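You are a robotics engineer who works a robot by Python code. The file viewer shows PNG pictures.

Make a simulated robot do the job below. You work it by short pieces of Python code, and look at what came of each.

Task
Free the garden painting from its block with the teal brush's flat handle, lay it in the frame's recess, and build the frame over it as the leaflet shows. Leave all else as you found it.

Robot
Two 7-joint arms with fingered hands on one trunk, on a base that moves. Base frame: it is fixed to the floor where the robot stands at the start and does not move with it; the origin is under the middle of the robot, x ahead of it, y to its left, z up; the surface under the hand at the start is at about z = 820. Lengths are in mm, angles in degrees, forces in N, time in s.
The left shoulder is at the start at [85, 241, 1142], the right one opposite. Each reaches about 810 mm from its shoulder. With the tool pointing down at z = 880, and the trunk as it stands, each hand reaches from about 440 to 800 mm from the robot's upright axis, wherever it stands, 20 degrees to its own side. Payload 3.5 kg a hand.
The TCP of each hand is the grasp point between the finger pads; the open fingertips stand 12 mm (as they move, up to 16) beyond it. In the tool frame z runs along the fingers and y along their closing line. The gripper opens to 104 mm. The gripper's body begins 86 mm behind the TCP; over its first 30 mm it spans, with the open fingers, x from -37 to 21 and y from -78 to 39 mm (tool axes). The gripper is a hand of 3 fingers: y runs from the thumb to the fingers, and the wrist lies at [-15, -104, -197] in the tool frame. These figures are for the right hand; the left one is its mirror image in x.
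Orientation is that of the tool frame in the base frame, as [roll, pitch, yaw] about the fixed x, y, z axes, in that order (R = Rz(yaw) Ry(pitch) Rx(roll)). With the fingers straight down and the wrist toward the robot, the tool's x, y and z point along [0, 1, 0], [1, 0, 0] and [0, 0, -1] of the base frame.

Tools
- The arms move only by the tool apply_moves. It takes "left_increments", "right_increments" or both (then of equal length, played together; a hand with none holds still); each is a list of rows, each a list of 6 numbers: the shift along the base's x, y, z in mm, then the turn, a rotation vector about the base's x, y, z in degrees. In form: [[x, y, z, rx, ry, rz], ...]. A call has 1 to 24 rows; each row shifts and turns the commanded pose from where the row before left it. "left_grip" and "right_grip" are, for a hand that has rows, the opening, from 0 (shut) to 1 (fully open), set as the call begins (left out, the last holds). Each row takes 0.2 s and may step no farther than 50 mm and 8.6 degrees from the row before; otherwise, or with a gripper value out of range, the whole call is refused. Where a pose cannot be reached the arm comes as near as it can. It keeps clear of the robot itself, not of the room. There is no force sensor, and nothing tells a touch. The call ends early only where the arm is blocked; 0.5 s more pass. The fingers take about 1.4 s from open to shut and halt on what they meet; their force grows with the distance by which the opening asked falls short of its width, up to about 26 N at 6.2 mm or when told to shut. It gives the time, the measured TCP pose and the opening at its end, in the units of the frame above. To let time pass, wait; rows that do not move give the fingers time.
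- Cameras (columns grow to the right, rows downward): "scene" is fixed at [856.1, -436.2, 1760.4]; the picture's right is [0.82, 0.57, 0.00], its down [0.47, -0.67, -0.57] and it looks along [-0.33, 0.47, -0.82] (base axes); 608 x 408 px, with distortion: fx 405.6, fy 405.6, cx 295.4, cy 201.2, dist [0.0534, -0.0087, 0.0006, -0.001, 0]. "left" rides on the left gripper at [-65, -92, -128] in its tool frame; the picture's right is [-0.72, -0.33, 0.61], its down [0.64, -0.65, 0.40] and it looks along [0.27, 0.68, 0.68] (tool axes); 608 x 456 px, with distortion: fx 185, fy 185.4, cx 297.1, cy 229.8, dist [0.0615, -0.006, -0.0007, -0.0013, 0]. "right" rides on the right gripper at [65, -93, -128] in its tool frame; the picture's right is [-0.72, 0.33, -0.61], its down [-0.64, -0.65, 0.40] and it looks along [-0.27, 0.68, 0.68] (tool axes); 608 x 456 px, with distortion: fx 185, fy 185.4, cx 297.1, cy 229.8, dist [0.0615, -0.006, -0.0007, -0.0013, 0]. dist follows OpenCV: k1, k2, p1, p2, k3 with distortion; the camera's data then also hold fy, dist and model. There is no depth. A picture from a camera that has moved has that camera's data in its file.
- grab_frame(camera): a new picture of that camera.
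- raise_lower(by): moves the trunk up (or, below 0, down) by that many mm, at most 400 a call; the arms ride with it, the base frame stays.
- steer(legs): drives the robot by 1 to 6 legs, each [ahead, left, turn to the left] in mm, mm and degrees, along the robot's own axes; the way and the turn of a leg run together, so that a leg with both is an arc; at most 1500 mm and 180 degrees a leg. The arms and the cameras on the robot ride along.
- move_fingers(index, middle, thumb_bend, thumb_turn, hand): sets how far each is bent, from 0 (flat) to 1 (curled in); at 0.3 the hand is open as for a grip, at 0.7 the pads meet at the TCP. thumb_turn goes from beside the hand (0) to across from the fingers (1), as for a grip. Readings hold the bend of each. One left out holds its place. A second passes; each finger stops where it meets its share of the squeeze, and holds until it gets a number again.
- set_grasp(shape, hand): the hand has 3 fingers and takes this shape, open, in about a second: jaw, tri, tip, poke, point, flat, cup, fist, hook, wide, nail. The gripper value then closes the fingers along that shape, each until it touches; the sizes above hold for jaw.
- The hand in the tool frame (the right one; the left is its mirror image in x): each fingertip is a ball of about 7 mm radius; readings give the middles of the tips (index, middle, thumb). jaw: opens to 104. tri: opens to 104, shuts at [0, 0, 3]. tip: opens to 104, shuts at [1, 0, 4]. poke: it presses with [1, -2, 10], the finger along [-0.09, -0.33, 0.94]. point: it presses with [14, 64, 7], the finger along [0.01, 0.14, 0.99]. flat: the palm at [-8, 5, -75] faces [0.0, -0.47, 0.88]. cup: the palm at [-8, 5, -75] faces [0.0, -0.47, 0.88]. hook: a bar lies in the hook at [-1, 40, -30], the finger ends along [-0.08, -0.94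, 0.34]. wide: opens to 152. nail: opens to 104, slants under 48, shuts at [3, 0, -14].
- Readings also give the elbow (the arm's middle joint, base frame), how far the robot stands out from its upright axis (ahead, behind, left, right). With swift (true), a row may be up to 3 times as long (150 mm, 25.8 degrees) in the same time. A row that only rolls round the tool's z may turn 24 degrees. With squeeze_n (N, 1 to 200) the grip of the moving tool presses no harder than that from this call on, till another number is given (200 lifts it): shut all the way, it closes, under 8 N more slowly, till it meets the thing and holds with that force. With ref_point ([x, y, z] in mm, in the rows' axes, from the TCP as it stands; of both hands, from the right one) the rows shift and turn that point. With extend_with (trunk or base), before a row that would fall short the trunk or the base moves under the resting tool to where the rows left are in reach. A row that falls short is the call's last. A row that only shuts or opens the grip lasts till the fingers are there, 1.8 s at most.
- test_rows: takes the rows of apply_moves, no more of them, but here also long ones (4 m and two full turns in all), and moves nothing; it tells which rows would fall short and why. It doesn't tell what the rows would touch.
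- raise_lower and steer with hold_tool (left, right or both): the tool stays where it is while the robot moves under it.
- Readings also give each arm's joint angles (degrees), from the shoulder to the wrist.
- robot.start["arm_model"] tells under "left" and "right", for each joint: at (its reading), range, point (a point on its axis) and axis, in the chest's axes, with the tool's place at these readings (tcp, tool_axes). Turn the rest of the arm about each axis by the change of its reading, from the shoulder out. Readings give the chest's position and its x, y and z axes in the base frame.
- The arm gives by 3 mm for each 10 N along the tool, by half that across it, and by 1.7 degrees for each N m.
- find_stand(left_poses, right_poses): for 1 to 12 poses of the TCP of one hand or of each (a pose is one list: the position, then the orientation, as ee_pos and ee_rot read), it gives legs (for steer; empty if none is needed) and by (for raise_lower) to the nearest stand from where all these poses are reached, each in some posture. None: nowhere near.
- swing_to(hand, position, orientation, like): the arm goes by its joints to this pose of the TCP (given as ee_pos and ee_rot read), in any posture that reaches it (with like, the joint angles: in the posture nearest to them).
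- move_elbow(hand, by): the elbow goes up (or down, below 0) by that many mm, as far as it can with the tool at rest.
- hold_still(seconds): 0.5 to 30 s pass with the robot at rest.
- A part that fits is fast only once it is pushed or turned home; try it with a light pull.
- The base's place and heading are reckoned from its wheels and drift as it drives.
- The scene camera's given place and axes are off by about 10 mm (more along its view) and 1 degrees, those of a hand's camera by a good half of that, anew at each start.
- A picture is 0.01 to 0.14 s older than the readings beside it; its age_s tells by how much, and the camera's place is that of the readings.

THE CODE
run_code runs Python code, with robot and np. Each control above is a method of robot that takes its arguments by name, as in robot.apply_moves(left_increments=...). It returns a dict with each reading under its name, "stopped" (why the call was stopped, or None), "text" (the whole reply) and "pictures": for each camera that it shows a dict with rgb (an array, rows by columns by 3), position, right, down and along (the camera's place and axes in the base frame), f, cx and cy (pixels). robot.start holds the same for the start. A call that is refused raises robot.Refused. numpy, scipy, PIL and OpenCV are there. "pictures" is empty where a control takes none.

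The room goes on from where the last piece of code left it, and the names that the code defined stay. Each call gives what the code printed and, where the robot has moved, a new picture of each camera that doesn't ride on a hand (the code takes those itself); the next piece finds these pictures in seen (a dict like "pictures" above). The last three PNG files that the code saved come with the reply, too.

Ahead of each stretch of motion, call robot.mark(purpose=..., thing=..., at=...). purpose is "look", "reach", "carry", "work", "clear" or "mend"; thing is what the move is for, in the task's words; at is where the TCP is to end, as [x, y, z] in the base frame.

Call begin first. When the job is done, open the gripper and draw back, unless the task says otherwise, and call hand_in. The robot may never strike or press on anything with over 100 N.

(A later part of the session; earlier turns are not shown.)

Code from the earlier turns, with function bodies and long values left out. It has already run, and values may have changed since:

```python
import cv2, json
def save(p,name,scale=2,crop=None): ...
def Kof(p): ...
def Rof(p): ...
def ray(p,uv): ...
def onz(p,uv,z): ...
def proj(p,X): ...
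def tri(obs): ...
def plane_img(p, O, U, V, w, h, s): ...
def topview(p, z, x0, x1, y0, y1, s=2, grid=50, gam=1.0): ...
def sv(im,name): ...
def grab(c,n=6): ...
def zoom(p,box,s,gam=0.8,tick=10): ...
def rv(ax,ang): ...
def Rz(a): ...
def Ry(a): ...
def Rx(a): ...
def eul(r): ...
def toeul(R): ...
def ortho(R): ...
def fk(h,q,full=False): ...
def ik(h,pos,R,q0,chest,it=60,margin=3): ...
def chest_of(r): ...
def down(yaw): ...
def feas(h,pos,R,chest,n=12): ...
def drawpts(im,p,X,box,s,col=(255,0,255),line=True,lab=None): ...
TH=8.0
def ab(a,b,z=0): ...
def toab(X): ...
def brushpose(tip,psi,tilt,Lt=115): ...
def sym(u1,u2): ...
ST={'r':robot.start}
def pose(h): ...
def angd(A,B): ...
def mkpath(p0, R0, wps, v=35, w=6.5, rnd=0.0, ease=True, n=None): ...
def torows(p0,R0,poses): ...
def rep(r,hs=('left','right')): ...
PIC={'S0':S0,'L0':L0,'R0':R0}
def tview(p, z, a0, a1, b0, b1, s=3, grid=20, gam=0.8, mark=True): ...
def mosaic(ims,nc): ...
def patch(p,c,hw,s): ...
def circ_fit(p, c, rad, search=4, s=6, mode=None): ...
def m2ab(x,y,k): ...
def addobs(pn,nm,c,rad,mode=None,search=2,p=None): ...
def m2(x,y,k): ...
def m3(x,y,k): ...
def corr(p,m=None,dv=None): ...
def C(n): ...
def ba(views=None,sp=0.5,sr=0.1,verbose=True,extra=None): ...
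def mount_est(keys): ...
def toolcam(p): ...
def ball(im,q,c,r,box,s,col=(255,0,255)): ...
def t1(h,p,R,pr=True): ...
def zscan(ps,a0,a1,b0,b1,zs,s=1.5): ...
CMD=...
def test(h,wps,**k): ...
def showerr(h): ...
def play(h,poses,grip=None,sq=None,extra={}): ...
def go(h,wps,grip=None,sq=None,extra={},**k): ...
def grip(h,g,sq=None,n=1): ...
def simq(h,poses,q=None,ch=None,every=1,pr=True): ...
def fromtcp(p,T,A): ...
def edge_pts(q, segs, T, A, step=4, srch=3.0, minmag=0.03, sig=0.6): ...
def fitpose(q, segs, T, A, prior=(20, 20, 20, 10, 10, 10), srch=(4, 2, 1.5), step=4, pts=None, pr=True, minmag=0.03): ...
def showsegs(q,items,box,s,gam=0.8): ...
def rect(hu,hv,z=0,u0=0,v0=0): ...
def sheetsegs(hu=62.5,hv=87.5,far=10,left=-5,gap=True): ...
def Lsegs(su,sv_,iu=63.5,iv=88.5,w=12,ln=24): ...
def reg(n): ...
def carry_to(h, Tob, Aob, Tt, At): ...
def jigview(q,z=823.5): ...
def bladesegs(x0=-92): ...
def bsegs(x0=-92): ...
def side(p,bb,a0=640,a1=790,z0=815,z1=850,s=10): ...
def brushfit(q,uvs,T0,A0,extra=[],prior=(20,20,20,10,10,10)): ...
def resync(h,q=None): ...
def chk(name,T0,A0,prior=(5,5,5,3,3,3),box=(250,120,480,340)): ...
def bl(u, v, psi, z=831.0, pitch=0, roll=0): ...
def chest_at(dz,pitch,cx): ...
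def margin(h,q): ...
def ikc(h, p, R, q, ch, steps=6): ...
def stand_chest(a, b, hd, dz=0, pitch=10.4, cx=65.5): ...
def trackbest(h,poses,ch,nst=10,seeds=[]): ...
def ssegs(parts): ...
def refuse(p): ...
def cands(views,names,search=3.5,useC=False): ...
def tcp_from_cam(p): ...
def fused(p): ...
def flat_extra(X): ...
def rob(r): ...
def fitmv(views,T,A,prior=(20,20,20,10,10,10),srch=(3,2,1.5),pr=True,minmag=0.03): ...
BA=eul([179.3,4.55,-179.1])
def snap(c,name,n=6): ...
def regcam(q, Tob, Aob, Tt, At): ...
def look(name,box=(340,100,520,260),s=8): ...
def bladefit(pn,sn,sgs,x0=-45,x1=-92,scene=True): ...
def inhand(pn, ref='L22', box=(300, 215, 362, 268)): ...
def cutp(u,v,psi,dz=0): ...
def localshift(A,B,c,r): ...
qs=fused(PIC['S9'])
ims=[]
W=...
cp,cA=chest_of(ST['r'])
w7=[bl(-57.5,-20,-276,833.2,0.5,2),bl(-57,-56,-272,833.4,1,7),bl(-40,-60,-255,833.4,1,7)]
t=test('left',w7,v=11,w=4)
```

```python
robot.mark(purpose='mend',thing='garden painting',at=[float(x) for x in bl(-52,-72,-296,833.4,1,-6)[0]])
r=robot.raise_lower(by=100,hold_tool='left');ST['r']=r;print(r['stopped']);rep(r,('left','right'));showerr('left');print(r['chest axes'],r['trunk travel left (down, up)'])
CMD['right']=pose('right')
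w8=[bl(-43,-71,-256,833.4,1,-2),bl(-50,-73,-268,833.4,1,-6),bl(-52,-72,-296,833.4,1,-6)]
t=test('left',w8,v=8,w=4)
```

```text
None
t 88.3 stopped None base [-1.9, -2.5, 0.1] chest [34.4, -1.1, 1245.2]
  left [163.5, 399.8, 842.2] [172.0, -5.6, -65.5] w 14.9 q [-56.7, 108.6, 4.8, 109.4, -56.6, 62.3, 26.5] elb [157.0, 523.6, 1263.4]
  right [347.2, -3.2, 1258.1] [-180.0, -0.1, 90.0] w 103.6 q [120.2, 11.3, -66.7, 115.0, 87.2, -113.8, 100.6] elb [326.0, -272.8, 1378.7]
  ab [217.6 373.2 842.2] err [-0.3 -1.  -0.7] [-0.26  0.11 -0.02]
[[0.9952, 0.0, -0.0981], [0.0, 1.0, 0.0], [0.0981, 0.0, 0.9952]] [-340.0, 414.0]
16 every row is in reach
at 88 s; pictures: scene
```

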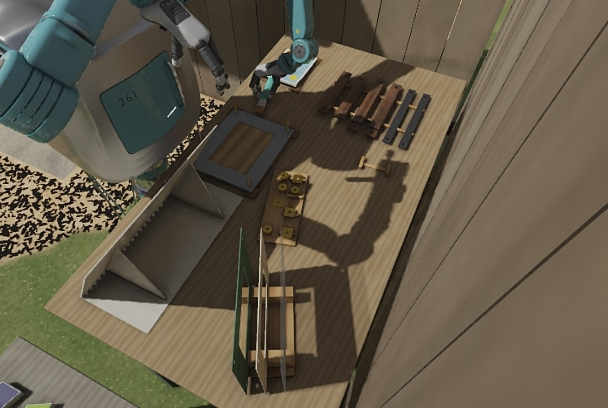

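```python
r=go('left',w8,v=8,w=4,rnd=0.4)
q=look('L38',box=(330,110,470,270),s=6)
save(PIC['L38'],'l.png',2)
snap('scene','S13',12);sv(np.hstack([zoom(PIC['S13'],(255,40,330,95),8),cv2.resize(tview(q,832.6,140,320,440,680,4,20),(587,440))]),'t.png')
```

```text
t 92.0 stopped None base [-1.9, -2.5, 0.1] chest [35.9, 0.1, 1242.7]
  left [68.4, 384.0, 842.4] [-174.7, -5.9, -107.5] w 14.8 q [-47.7, 110.0, -20.1, 141.2, -116.2, 53.2, 44.2] elb [148.0, 527.1, 1275.5]
  ab [121.2 370.7 842.4] err [ 1.4 -1.4  0.1] [-0.29  0.07  0.03]
blade uv [[370.65, 203.86], [329.37, 239.77]] tip (block axes) [-51.  -73.3   0.8]
at 92 s; pictures: scene, a.png, l.png, t.png
```

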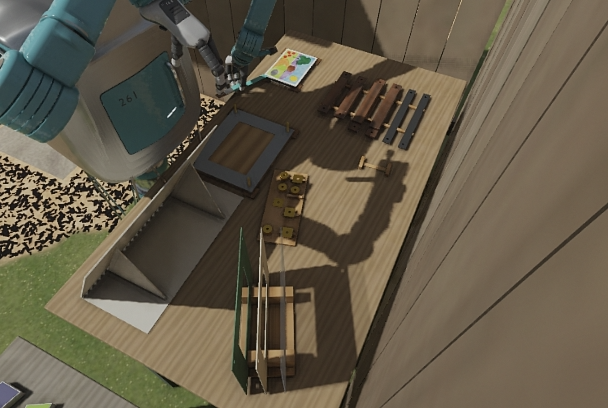

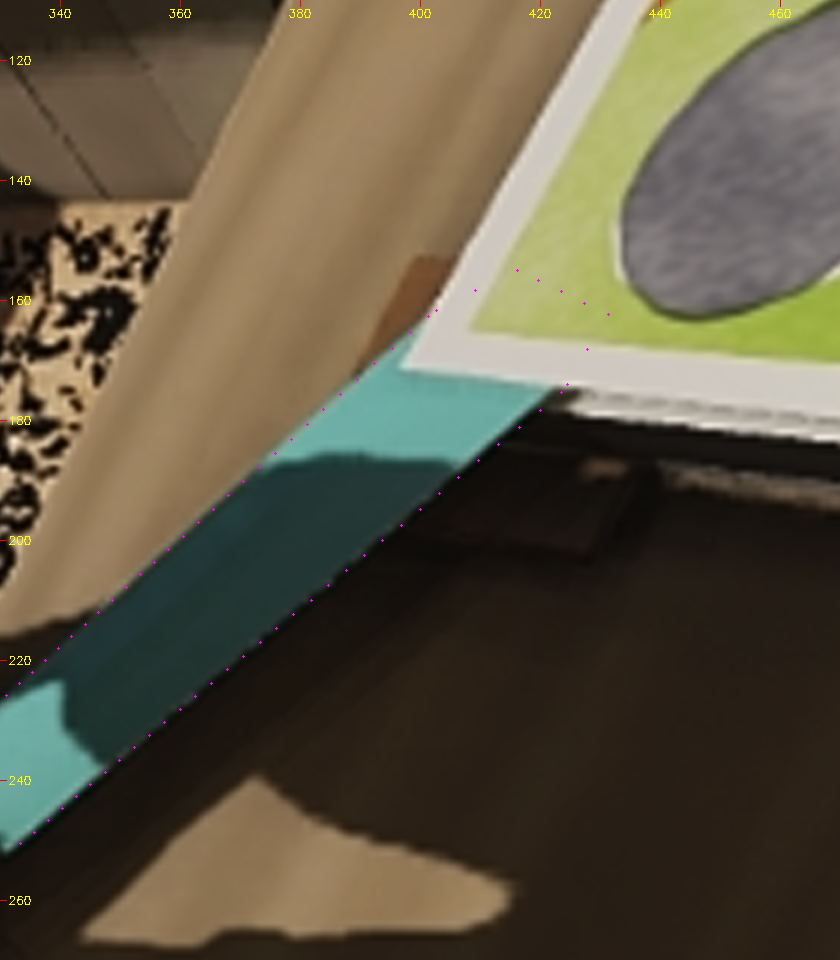

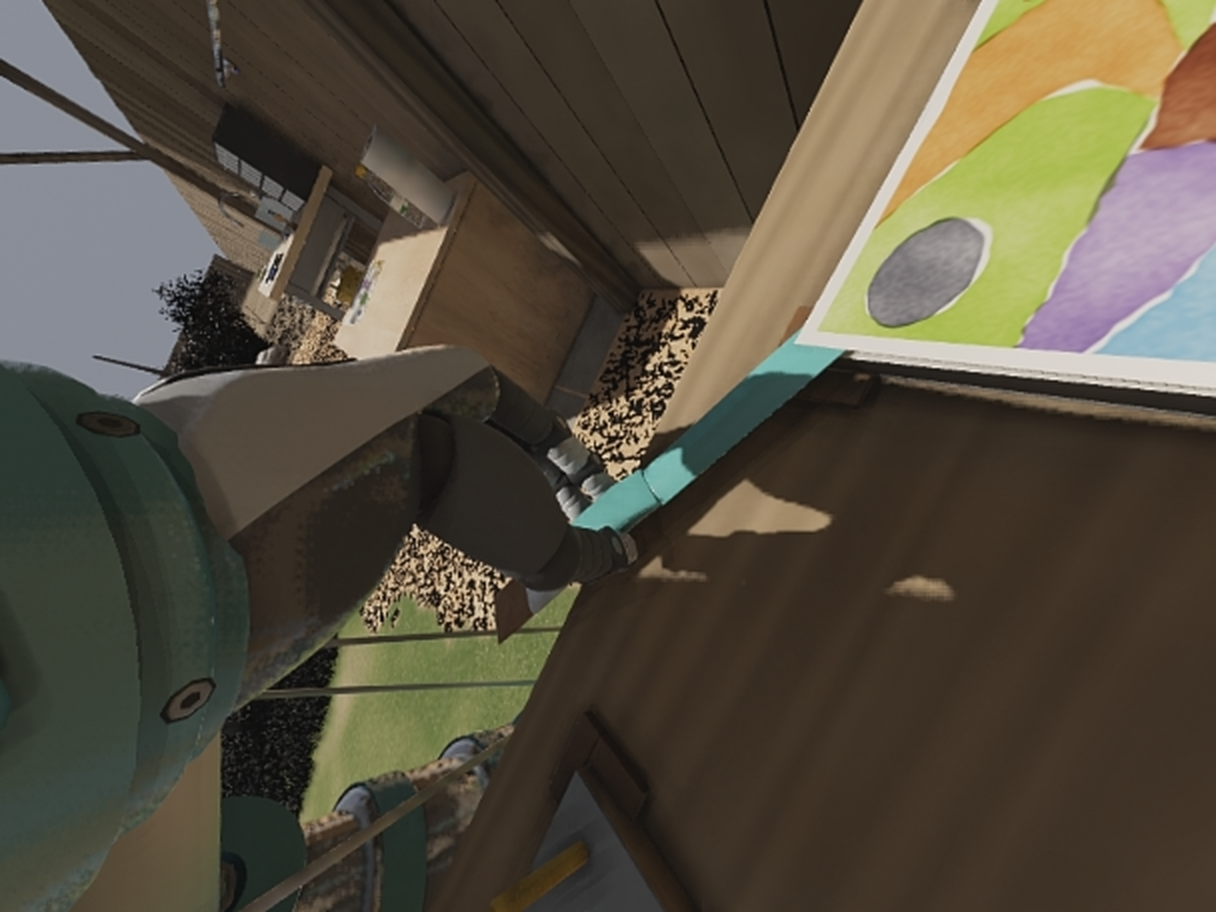

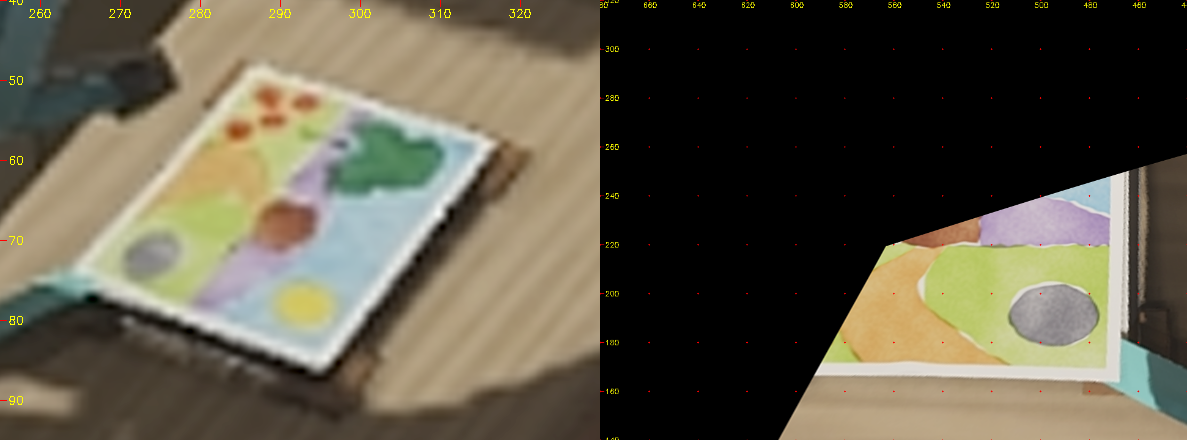

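```python
w9=[bl(-51,-40,-297,833.4,1,-6),bl(-50,52,-299,833.4,1,-6)]
t=test('left',w9,v=11,w=4)
if 'every row' in t['text']:
    robot.mark(purpose='work',thing='garden painting',at=[float(x) for x in w9[-1][0]])
    r=go('left',w9,v=11,w=4,rnd=0.4)
    q=look('L39',box=(330,110,470,270),s=6)
    save(PIC['L39'],'l.png',2)
    snap('scene','S14',12);sv(np.hstack([zoom(PIC['S14'],(255,40,330,95),8),cv2.resize(tview(q,832.6,140,320,440,680,4,20),(587,440))]),'t.png')
```

```text
14 every row is in reach
t 95.1 stopped None base [-1.9, -2.5, 0.1] chest [34.8, -0.4, 1244.1]
  left [46.5, 510.3, 841.0] [-174.9, -5.8, -110.7] w 14.7 q [-43.3, 121.8, -44.1, 124.2, -105.4, 25.6, 18.2] elb [173.5, 506.6, 1323.4]
  ab [117.1 498.9 841. ] err [ 0.8 -0.4 -1.3] [-0.1   0.21 -0.19]
blade uv [[370.36, 203.56], [329.07, 239.36]] tip (block axes) [-47.8  52.4  -1. ]
at 95 s; pictures: scene, a.png, l.png, t.png
```

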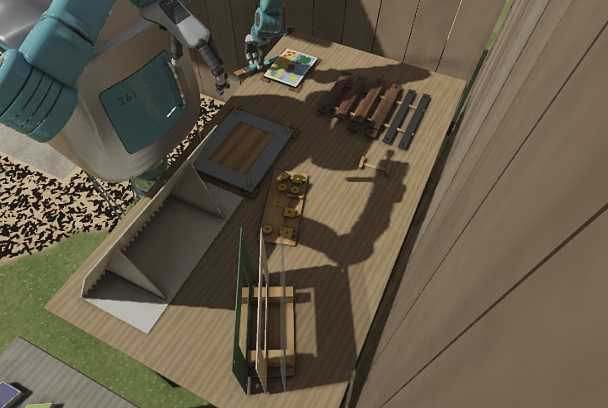

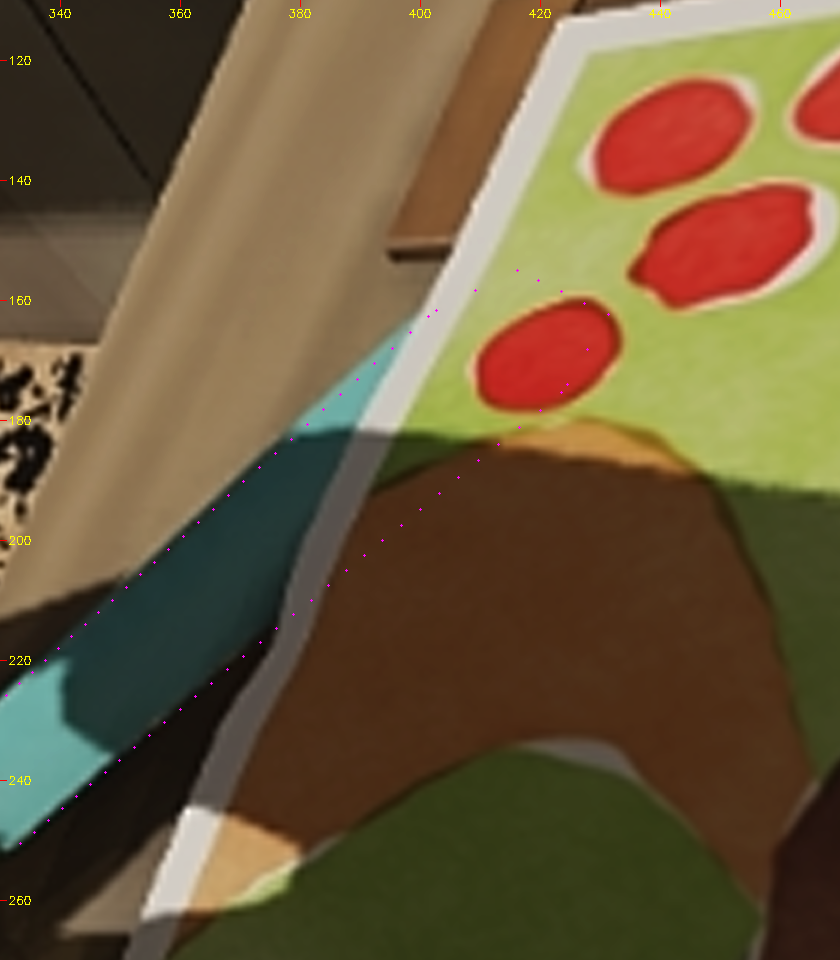

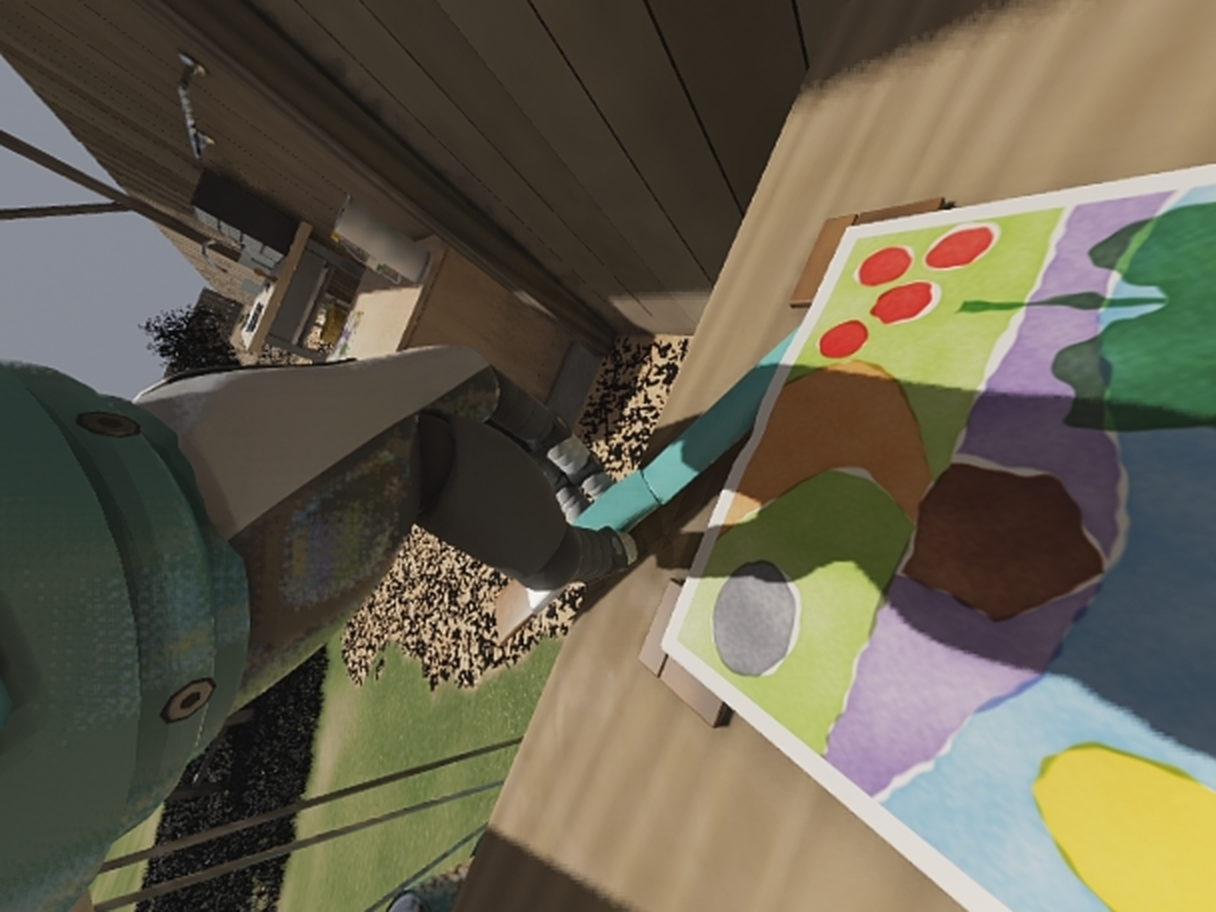

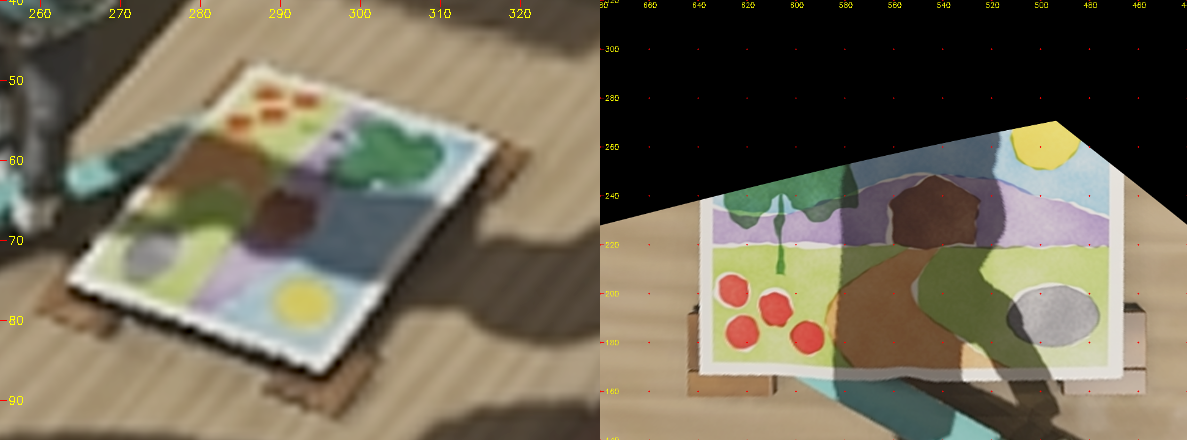

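```python
print([ (k,) for k in PIC if k[0]=='S'])
def cen(P,uv,fn,r=5):
    x0,y0=int(round(uv[0])),int(round(uv[1]));im=P['rgb'][y0-r:y0+r+1,x0-r:x0+r+1].astype(float);w=np.maximum(fn(im),0);yy,xx=np.mgrid[y0-r:y0+r+1,x0-r:x0+r+1]
    return np.array([(w*xx).sum(),(w*yy).sum()])/w.sum()
for ref in ['S3']:
  for k in ['S4','S5','S6','S8','S9','S10','S11','S12','S13','S14']:
    o=[]
    for nm,uv,r in [('flow',(288,54),4),('treeFL',(308,59),4),('cornerFL',(315,59),3),('house',(291,68),5),('sun',(293,78),5),('cornerFR',(295,84),3),('stone',(274,72),4),('cornerNL',(286,50),3)]:
        x,e=localshift(PIC[ref]['rgb'],PIC[k]['rgb'],uv,r);o.append('%s %5.2f %5.2f%s'%(nm,x[0],x[1],'*' if e>7 else ' '))
    print(k,' | '.join(o))
X=ab(228,552,832.6);u0=proj(qs,X[None])[0]
print('px per mm a,b,z',[np.round(proj(qs,(X+d)[None])[0]-u0,3) for d in (ab(1,0,0),ab(0,1,0),ab(0,0,1))])
sv(np.vstack([np.hstack([zoom(PIC[k],(255,40,330,95),8) for k in ks]) for ks in (['S3','S8'],['S13','S14'])]),'a.png')
```

```text
[('S0',), ('S1',), ('S2',), ('S3',), ('S4',), ('S5',), ('S6',), ('S7',), ('S8',), ('S9',), ('S10',), ('S11',), ('S12',), ('S13',), ('S14',)]
S4 flow -0.04  0.18* | treeFL -0.00 -0.00  | cornerFL -0.00  0.00  | house -3.00 -0.27* | sun -1.95 -0.49* | cornerFR  0.04 -0.01* | stone -0.01  0.00  | cornerNL  2.11  2.42*
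S5 flow  1.36  0.48* | treeFL -0.78 -0.16* | cornerFL  0.33 -0.45* | house -0.16 -0.06* | sun -0.36 -0.11* | cornerFR -0.26 -0.06* | stone -0.00 -0.02  | cornerNL  1.73  1.80*
S6 flow  0.77 -0.12* | treeFL  0.11 -0.09  | cornerFL  0.17 -0.04  | house  0.04 -0.14* | sun -0.48 -0.24* | cornerFR -0.02 -0.05* | stone  0.15 -0.11  | cornerNL  2.34  2.31*
S8 flow  0.89  0.13* | treeFL -0.03 -0.16  | cornerFL  0.17 -0.04  | house  0.05 -0.10* | sun -0.51 -0.22* | cornerFR -0.02 -0.05* | stone  0.15 -0.11  | cornerNL  2.34  1.61*
S9 flow  1.09  3.50* | treeFL -0.19 -0.02  | cornerFL  0.07  0.05  | house -0.25 -0.47* | sun -0.68 -1.74* | cornerFR -0.06 -2.75* | stone  0.58 -0.61* | cornerNL  0.53 -0.12*
S10 flow  0.93  0.22* | treeFL  0.05  0.05  | cornerFL  0.08  0.02  | house -0.11 -0.15* | sun -0.42  0.05* | cornerFR -0.09  0.08* | stone -0.34  1.46* | cornerNL  2.36  1.40*
S11 flow  0.94  0.23* | treeFL  0.06  0.05  | cornerFL  0.09  0.02  | house -0.10 -0.12* | sun -0.40  0.40* | cornerFR -0.07  0.07* | stone -1.32  3.45* | cornerNL  2.37  1.46*
S12 flow  1.92  2.18* | treeFL -0.32  0.13* | cornerFL  0.30  0.16* | house -4.94 -0.71* | sun  0.33  0.66* | cornerFR -0.88 -0.36* | stone  0.55 -1.38* | cornerNL  0.42 -1.48*
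S13 flow  0.93  0.23* | treeFL  0.05  0.05  | cornerFL  0.08  0.01  | house -0.11 -0.02* | sun -0.93 -0.42* | cornerFR -0.01 -0.19* | stone  0.02 -0.72  | cornerNL  2.37  1.40*
S14 flow  0.82 -0.43* | treeFL -0.02 -0.15  | cornerFL  0.15  0.01  | house  0.25 -1.45* | sun -1.15 -0.18* | cornerFR -0.19  0.05* | stone -0.19  1.79* | cornerNL  2.44  0.70*
px per mm a,b,z [array([0.249, 0.083]), array([ 0.128, -0.159]), array([-0.001, -0.238])]
at 95 s; pictures: a.png
```

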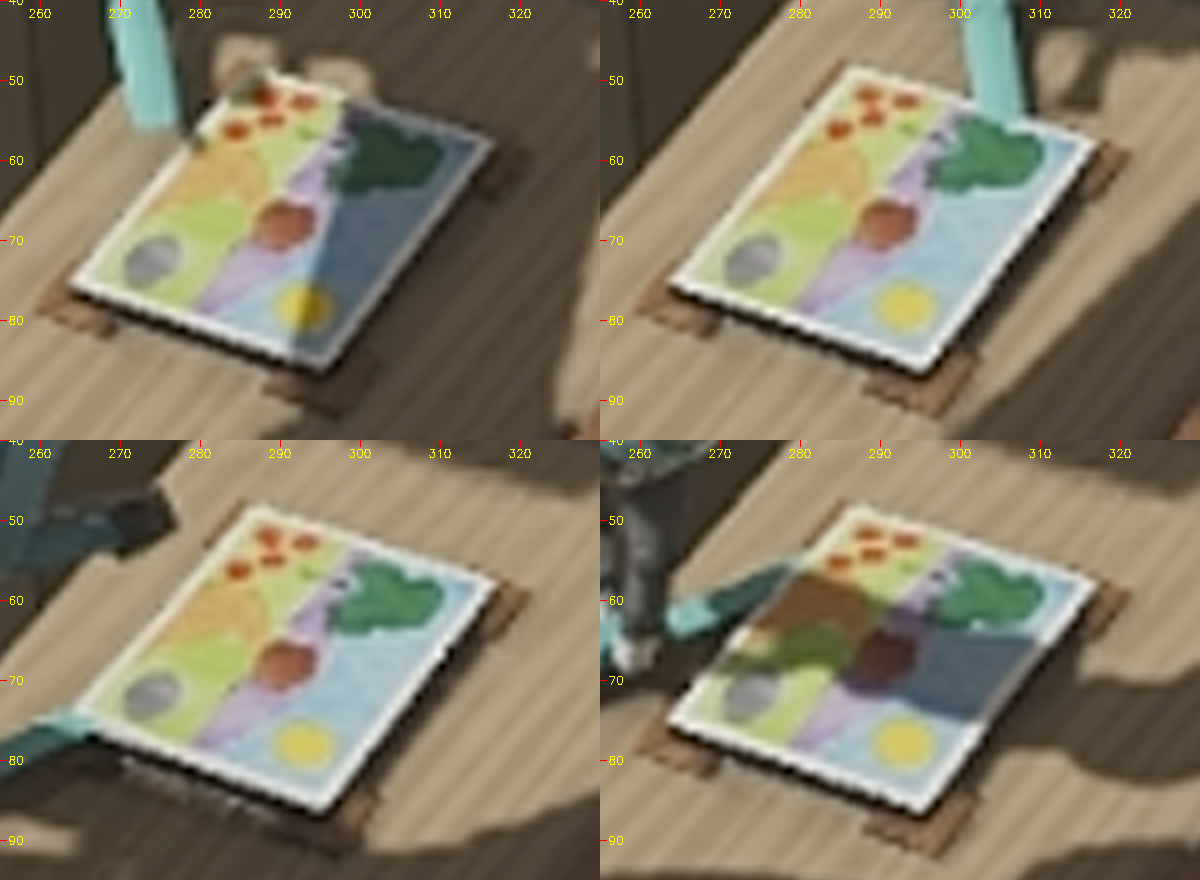

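```python
for k in ['S9','S10','S13','S14']:
    o=[]
    for nm,uv,r in [('flow',(289,53),3),('treeN',(301,61),3),('cornerFL',(315,59),3),('house',(291,68),4),('sun',(293,79),4),('cornerFR',(295,84),3),('stone',(274,73),3),('cornerNL',(286,50),3),('cornerNR',(265,75),2),('left',(296,53),3)]:
        x,e=localshift(PIC['S8']['rgb'],PIC[k]['rgb'],uv,r);o.append('%s %5.2f %5.2f%s'%(nm,x[0],x[1],'*' if e>7 else ' '))
    print(k,' | '.join(o))
```

```text
S9 flow -3.50  8.20* | treeN  0.01  0.04  | cornerFL -0.09  0.08  | house -0.28 -0.38  | sun -0.45 -1.99  | cornerFR -0.02 -2.68* | stone  0.03 -1.04  | cornerNL -0.37  0.21* | cornerNR  1.62 -0.83* | left  0.21  0.25*
S10 flow -0.02  0.12  | treeN  0.09  0.27  | cornerFL -0.07  0.03  | house -0.14 -0.04  | sun -0.45  1.45* | cornerFR -0.05  0.14* | stone -0.41  1.88* | cornerNL -0.07  0.19* | cornerNR  0.54  0.35* | left  0.07  0.05 
S13 flow -0.02  0.14  | treeN  0.09  0.28  | cornerFL -0.07  0.03  | house -0.16  0.08  | sun -0.16 -0.20  | cornerFR -0.01 -0.11* | stone -0.09 -0.66  | cornerNL -0.02 -0.01  | cornerNR -1.83 -0.01* | left  0.07  0.05 
S14 flow -0.05 -0.26  | treeN  0.87 -0.35* | cornerFL -0.02  0.05  | house -0.19 -1.08* | sun -0.29 -0.19* | cornerFR -0.17  0.10  | stone -0.46  0.07* | cornerNL  0.05 -0.11  | cornerNR -0.27 -0.07* | left -0.02 -0.11
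at 95 s; pictures: none, as the robot has not moved
```

```python
def c2(u,v,psi,roll=-6): return bl(u,v,psi,833.5,1,roll)
W=[c2(-50,72,-302),c2(-49,73,-340),c2(-48,73,-395),c2(-20,73,-398),c2(48,73,-400)]
t=test('left',W,v=14,w=6.5)
P=mkpath(*CMD['left'],W,v=14,w=6.5,ease=False);o=simq('left',P,every=2)
```

```text
24 every row is in reach
0 [113. 513. 842.] [ -43  123  -47  123 -106   23   16] 0.0 elb [ 245.  476. 1323.]
2 [101. 536. 842.] [ -41  120  -52  122 -122   24   20] 0.0 elb [ 233.  484. 1322.]
4 [ 85. 557. 842.] [ -35  117  -60  122 -142   29   23] 0.0 elb [ 210.  496. 1320.]
6 [ 70. 578. 842.] [ -27  114  -71  121 -161   33   24] 0.0 elb [ 187.  506. 1318.]
8 [ 66. 602. 842.] [  23  113 -109  118 -161   38   -7] 0.001 elb [  91.  521. 1329.]
10 [ 71. 628. 842.] [  56  122 -128  113 -161   37  -37] 0.0 elb [   6.  512. 1318.]
12 [ 75. 653. 842.] [  70  129 -133  107 -161   31  -60] 0.0 elb [ -40.  499. 1300.]
14 [ 79. 679. 842.] [  74  131 -134  100 -161   20  -76] 0.0 elb [ -52.  495. 1289.]
16 [ 90. 699. 842.] [  75  128 -134   93 -161   10  -83] 0.0 elb [ -43.  500. 1283.]
18 [117. 702. 842.] [  73  125 -132   92 -160   10  -83] 0.0 elb [ -24.  509. 1283.]
20 [144. 704. 842.] [  70  121 -130   91 -158   11  -82] 0.0 elb [  -4.  516. 1283.]
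22 [171. 705. 842.] [  67  117 -126   90 -155   12  -82] 0.0 elb [  18.  522. 1283.]
23 [185. 706. 842.] [  65  115 -124   90 -153   12  -82] 0.0 elb [  28.  525. 1283.]
at 95 s; pictures: scene
```

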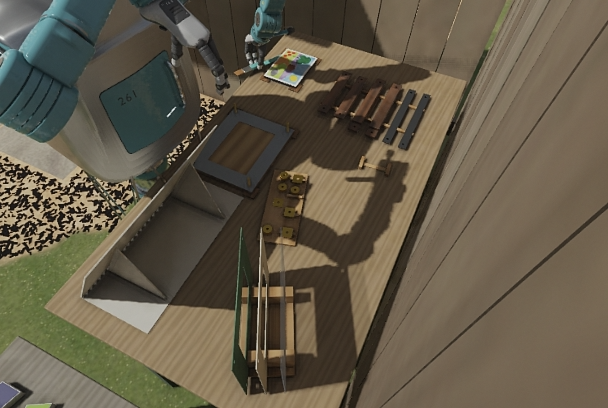

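```python
W=[c2(-50,72,-302),c2(-49,73,-340),c2(-48,73,-395),c2(-15,73,-398)]
robot.mark(purpose='work',thing='garden painting',at=[float(x) for x in W[-1][0]])
r=go('left',W,v=12,w=4.5,rnd=0.4)
q=look('L40',box=(330,110,470,270),s=6)
save(PIC['L40'],'l.png',2)
snap('scene','S15',12);sv(np.hstack([zoom(PIC['S15'],(255,40,330,95),8),cv2.resize(tview(q,832.6,140,320,440,680,4,20),(587,440))]),'t.png')
```

```text
t 101.5 stopped None base [-1.9, -2.5, 0.1] chest [36.2, -0.9, 1247.0]
  left [20.1, 711.8, 841.8] [-174.7, -5.6, 150.7] w 14.8 q [74.4, 124.6, -132.7, 91.7, -156.9, 10.4, -86.2] elb [-93.1, 500.5, 1280.1]
  ab [119.  702.1 841.8] err [-0.2 -0.3 -0.6] [-0.06  0.03  0.23]
blade uv [[371.44, 204.62], [330.18, 240.87]] tip (block axes) [-15.   71.9   0.7]
at 102 s; pictures: scene, a.png, l.png, t.png
```

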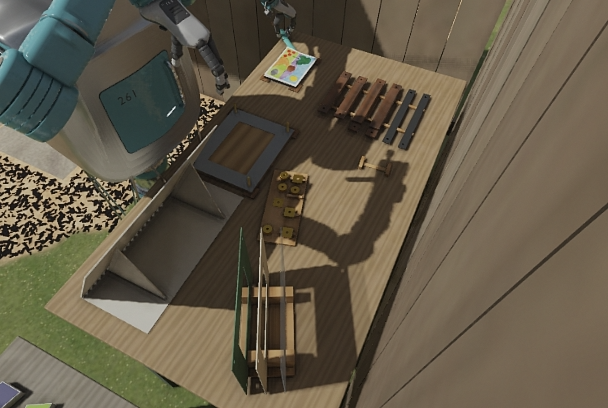

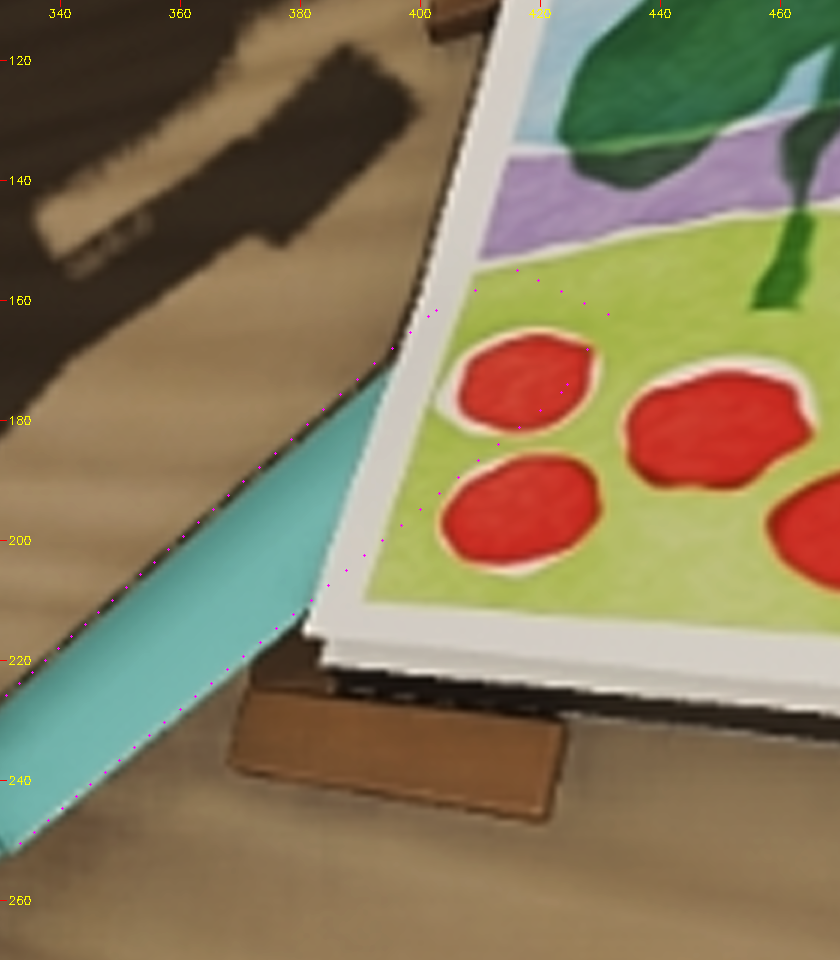

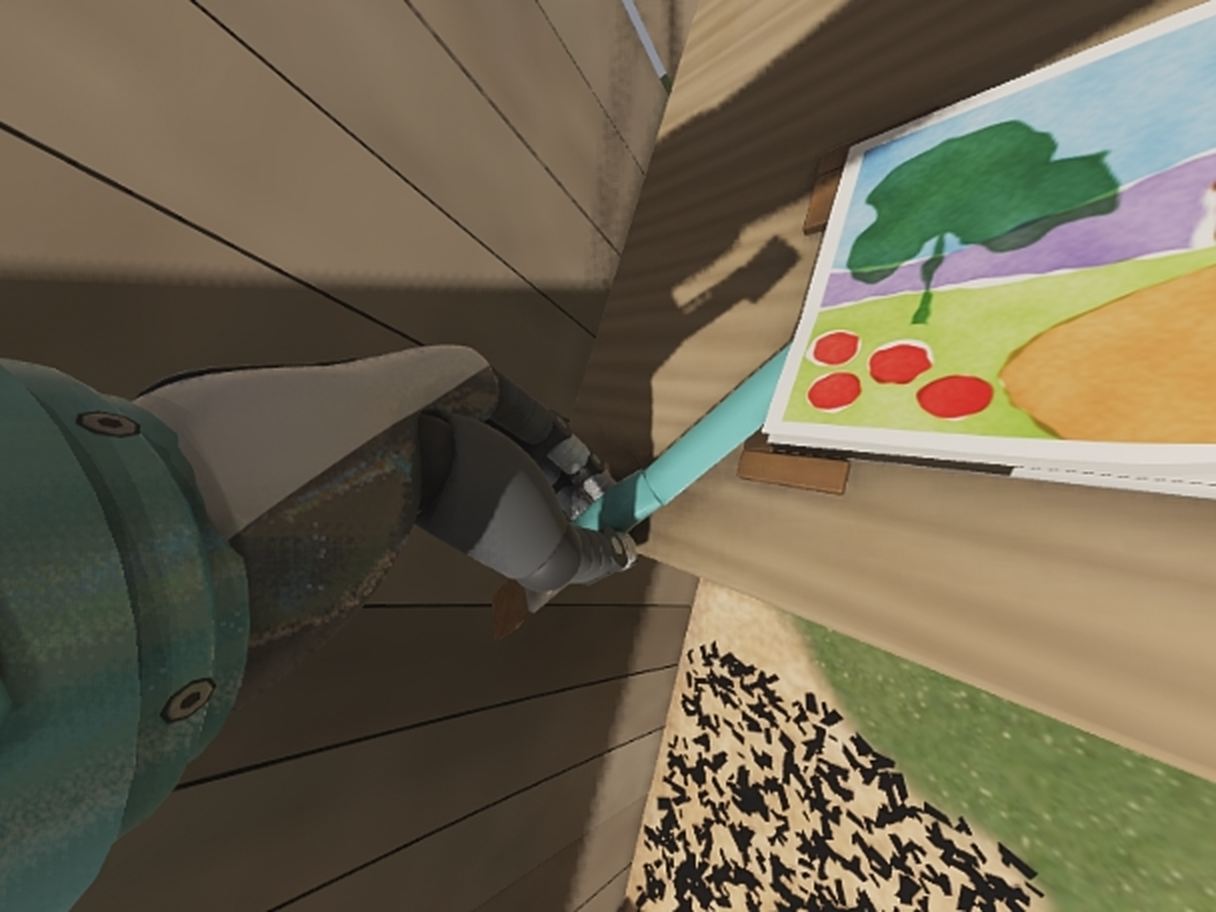

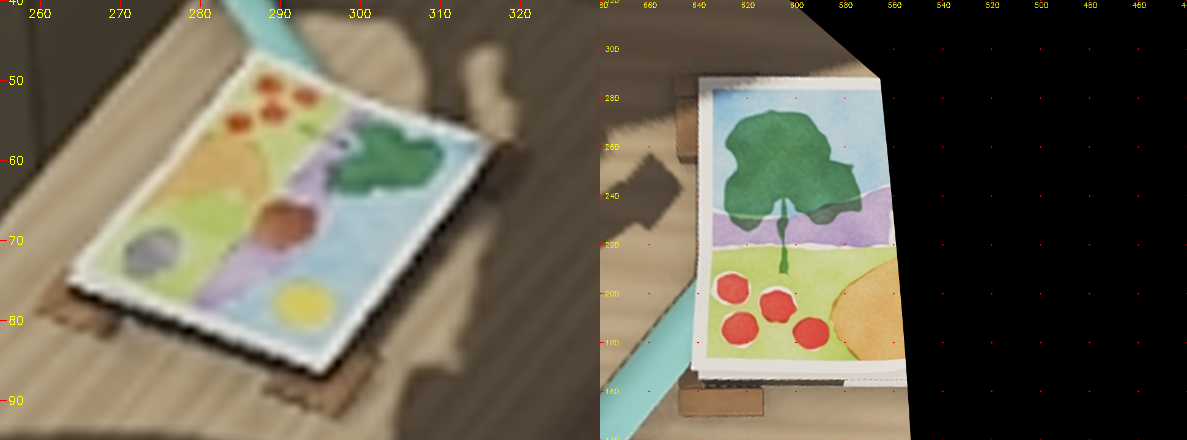

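```python
W=[c2(30,73,-400),c2(49,73,-415)]
t=test('left',W,v=10,w=4.5)
if 'every row' in t['text']:
    robot.mark(purpose='work',thing='garden painting',at=[float(x) for x in W[-1][0]])
    r=go('left',W,v=10,w=4.5,rnd=0.4)
    q=look('L41',box=(330,110,470,270),s=6)
    save(PIC['L41'],'l.png',2)
    snap('scene','S16',12);sv(np.hstack([zoom(PIC['S16'],(255,40,330,95),8),cv2.resize(tview(q,832.6,140,320,440,680,4,20),(587,440))]),'t.png')
```

```text
12 every row is in reach
t 104.3 stopped None base [-1.9, -2.5, 0.1] chest [35.5, 0.7, 1244.0]
  left [107.2, 747.3, 841.2] [-174.8, -5.8, 133.7] w 15.6 q [62.4, 110.1, -124.0, 79.2, -142.3, -2.7, -101.8] elb [-22.0, 530.6, 1273.0]
  ab [210.2 725.1 841.2] err [ 0.2 -1.3 -1.2] [0.17 0.08 0.22]
blade uv [[371.26, 204.46], [329.99, 240.58]] tip (block axes) [49.6 71.4 -0.5]
at 104 s; pictures: scene, a.png, l.png, t.png
```

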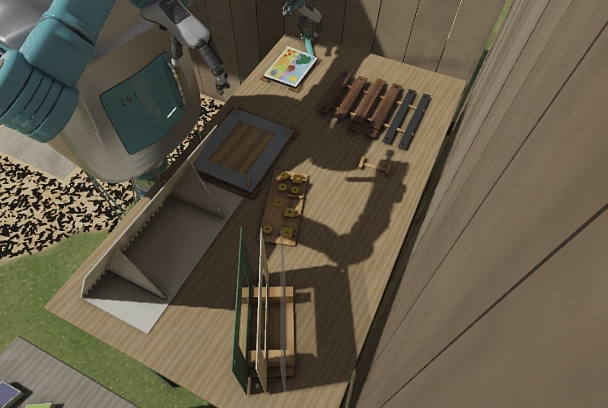

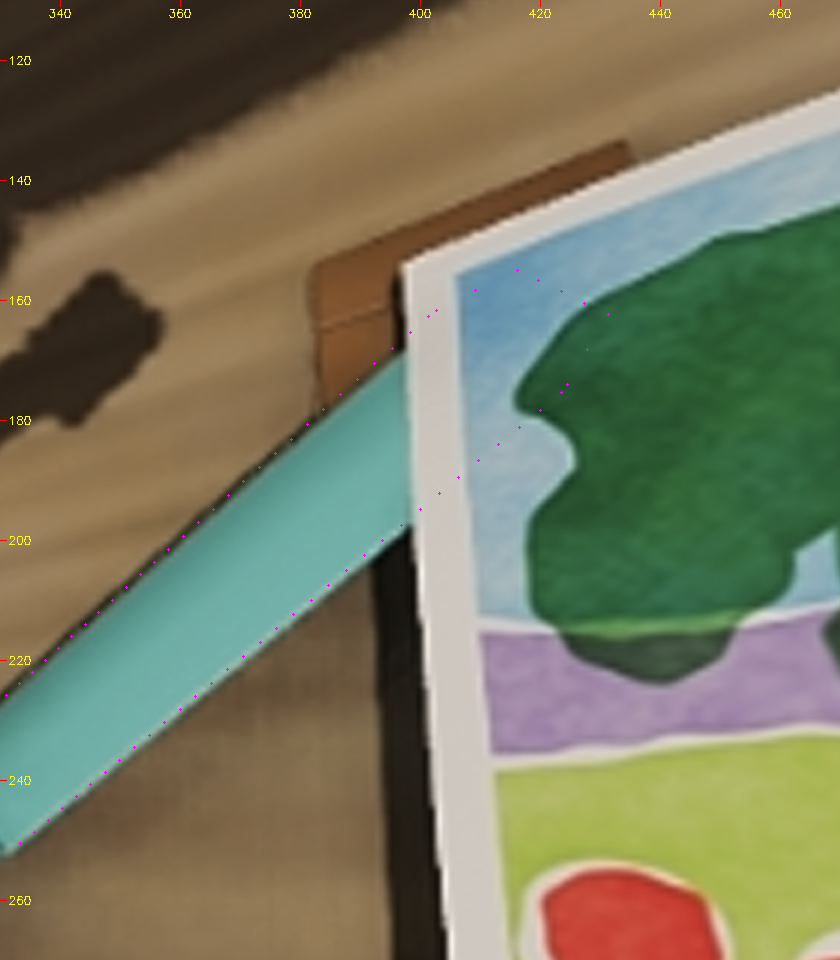

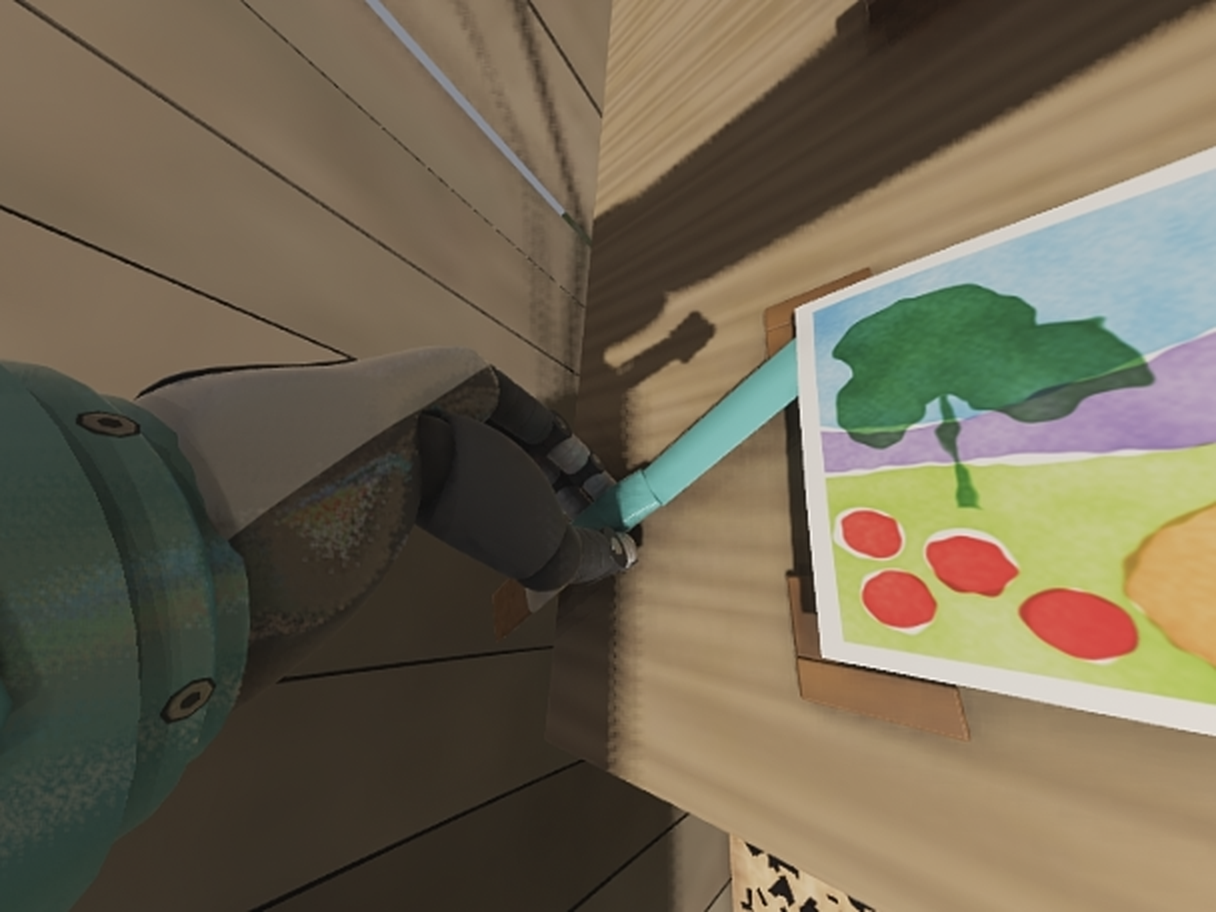

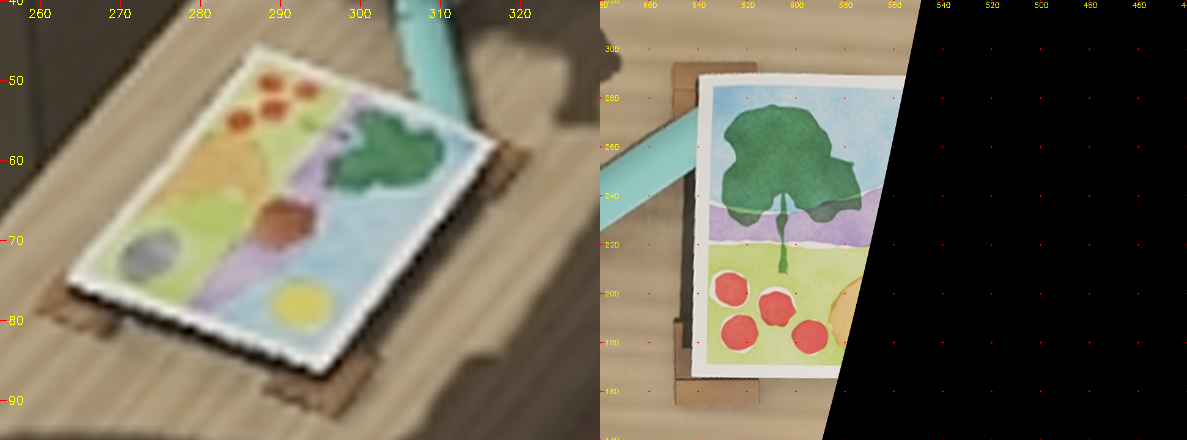

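```python
W=[c2(52,73,-435),c2(53,71,-452),c2(51,50,-463),c2(49,15,-472)]
t=test('left',W,v=10,w=4)
P=mkpath(*CMD['left'],W,v=10,w=4,ease=False);o=simq('left',P,every=2)
```

```text
19 every row is in reach
0 [218. 730. 842.] [  59  108 -123   76 -143   -8 -102] 0.0 elb [  65.  532. 1271.]
2 [235. 736. 842.] [  55  104 -121   70 -146  -16 -102] 0.0 elb [  83.  533. 1263.]
4 [251. 743. 842.] [  53  100 -121   62 -150  -24 -102] 0.0 elb [ 100.  534. 1250.]
6 [269. 744. 842.] [  53   96 -121   55 -152  -31 -104] 0.0 elb [ 114.  533. 1238.]
8 [286. 744. 842.] [  52   92 -122   47 -153  -39 -106] 0.0 elb [ 130.  531. 1221.]
10 [299. 731. 842.] [  54   91 -121   46 -158  -42 -109] 0.0 elb [ 134.  530. 1219.]
12 [311. 716. 842.] [  31   91  -96   48 -161  -43 -111] 0.001 elb [ 137.  530. 1222.]
14 [318. 697. 842.] [  12   93  -77   54 -161  -41 -115] 0.001 elb [ 138.  530. 1232.]
16 [326. 678. 842.] [   4   95  -68   58 -161  -40 -118] 0.001 elb [ 141.  530. 1241.]
at 104 s; pictures: scene
```

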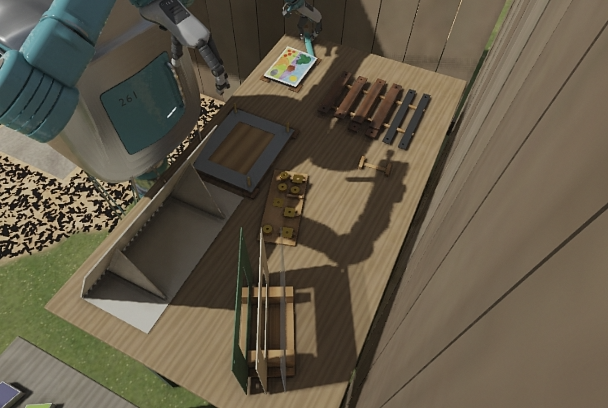

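```python
W=[c2(52,73,-435),c2(53,71,-452),c2(51,48,-464)]
robot.mark(purpose='work',thing='garden painting',at=[float(x) for x in W[-1][0]])
r=go('left',W,v=10,w=4,rnd=0.4)
q=look('L42',box=(330,110,470,270),s=6)
save(PIC['L42'],'l.png',2)
snap('scene','S17',12);sv(np.hstack([zoom(PIC['S17'],(255,40,330,95),8),cv2.resize(tview(q,832.6,140,320,440,680,4,20),(587,440))]),'t.png')
```

```text
t 107.8 stopped None base [-1.9, -2.5, 0.1] chest [35.5, 0.8, 1243.9]
  left [209.0, 751.5, 841.1] [-174.9, -5.7, 84.5] w 14.2 q [46.1, 91.1, -110.6, 47.4, -161.4, -43.4, -111.4] elb [62.6, 542.9, 1219.4]
  ab [311.6 715.1 841.1] err [ 0.  -2.  -1.3] [ 0.05 -0.15  0.01]
blade uv [[370.58, 203.8], [329.27, 239.57]] tip (block axes) [51.2 46.2 -0.6]
at 108 s; pictures: scene, a.png, l.png, t.png
```

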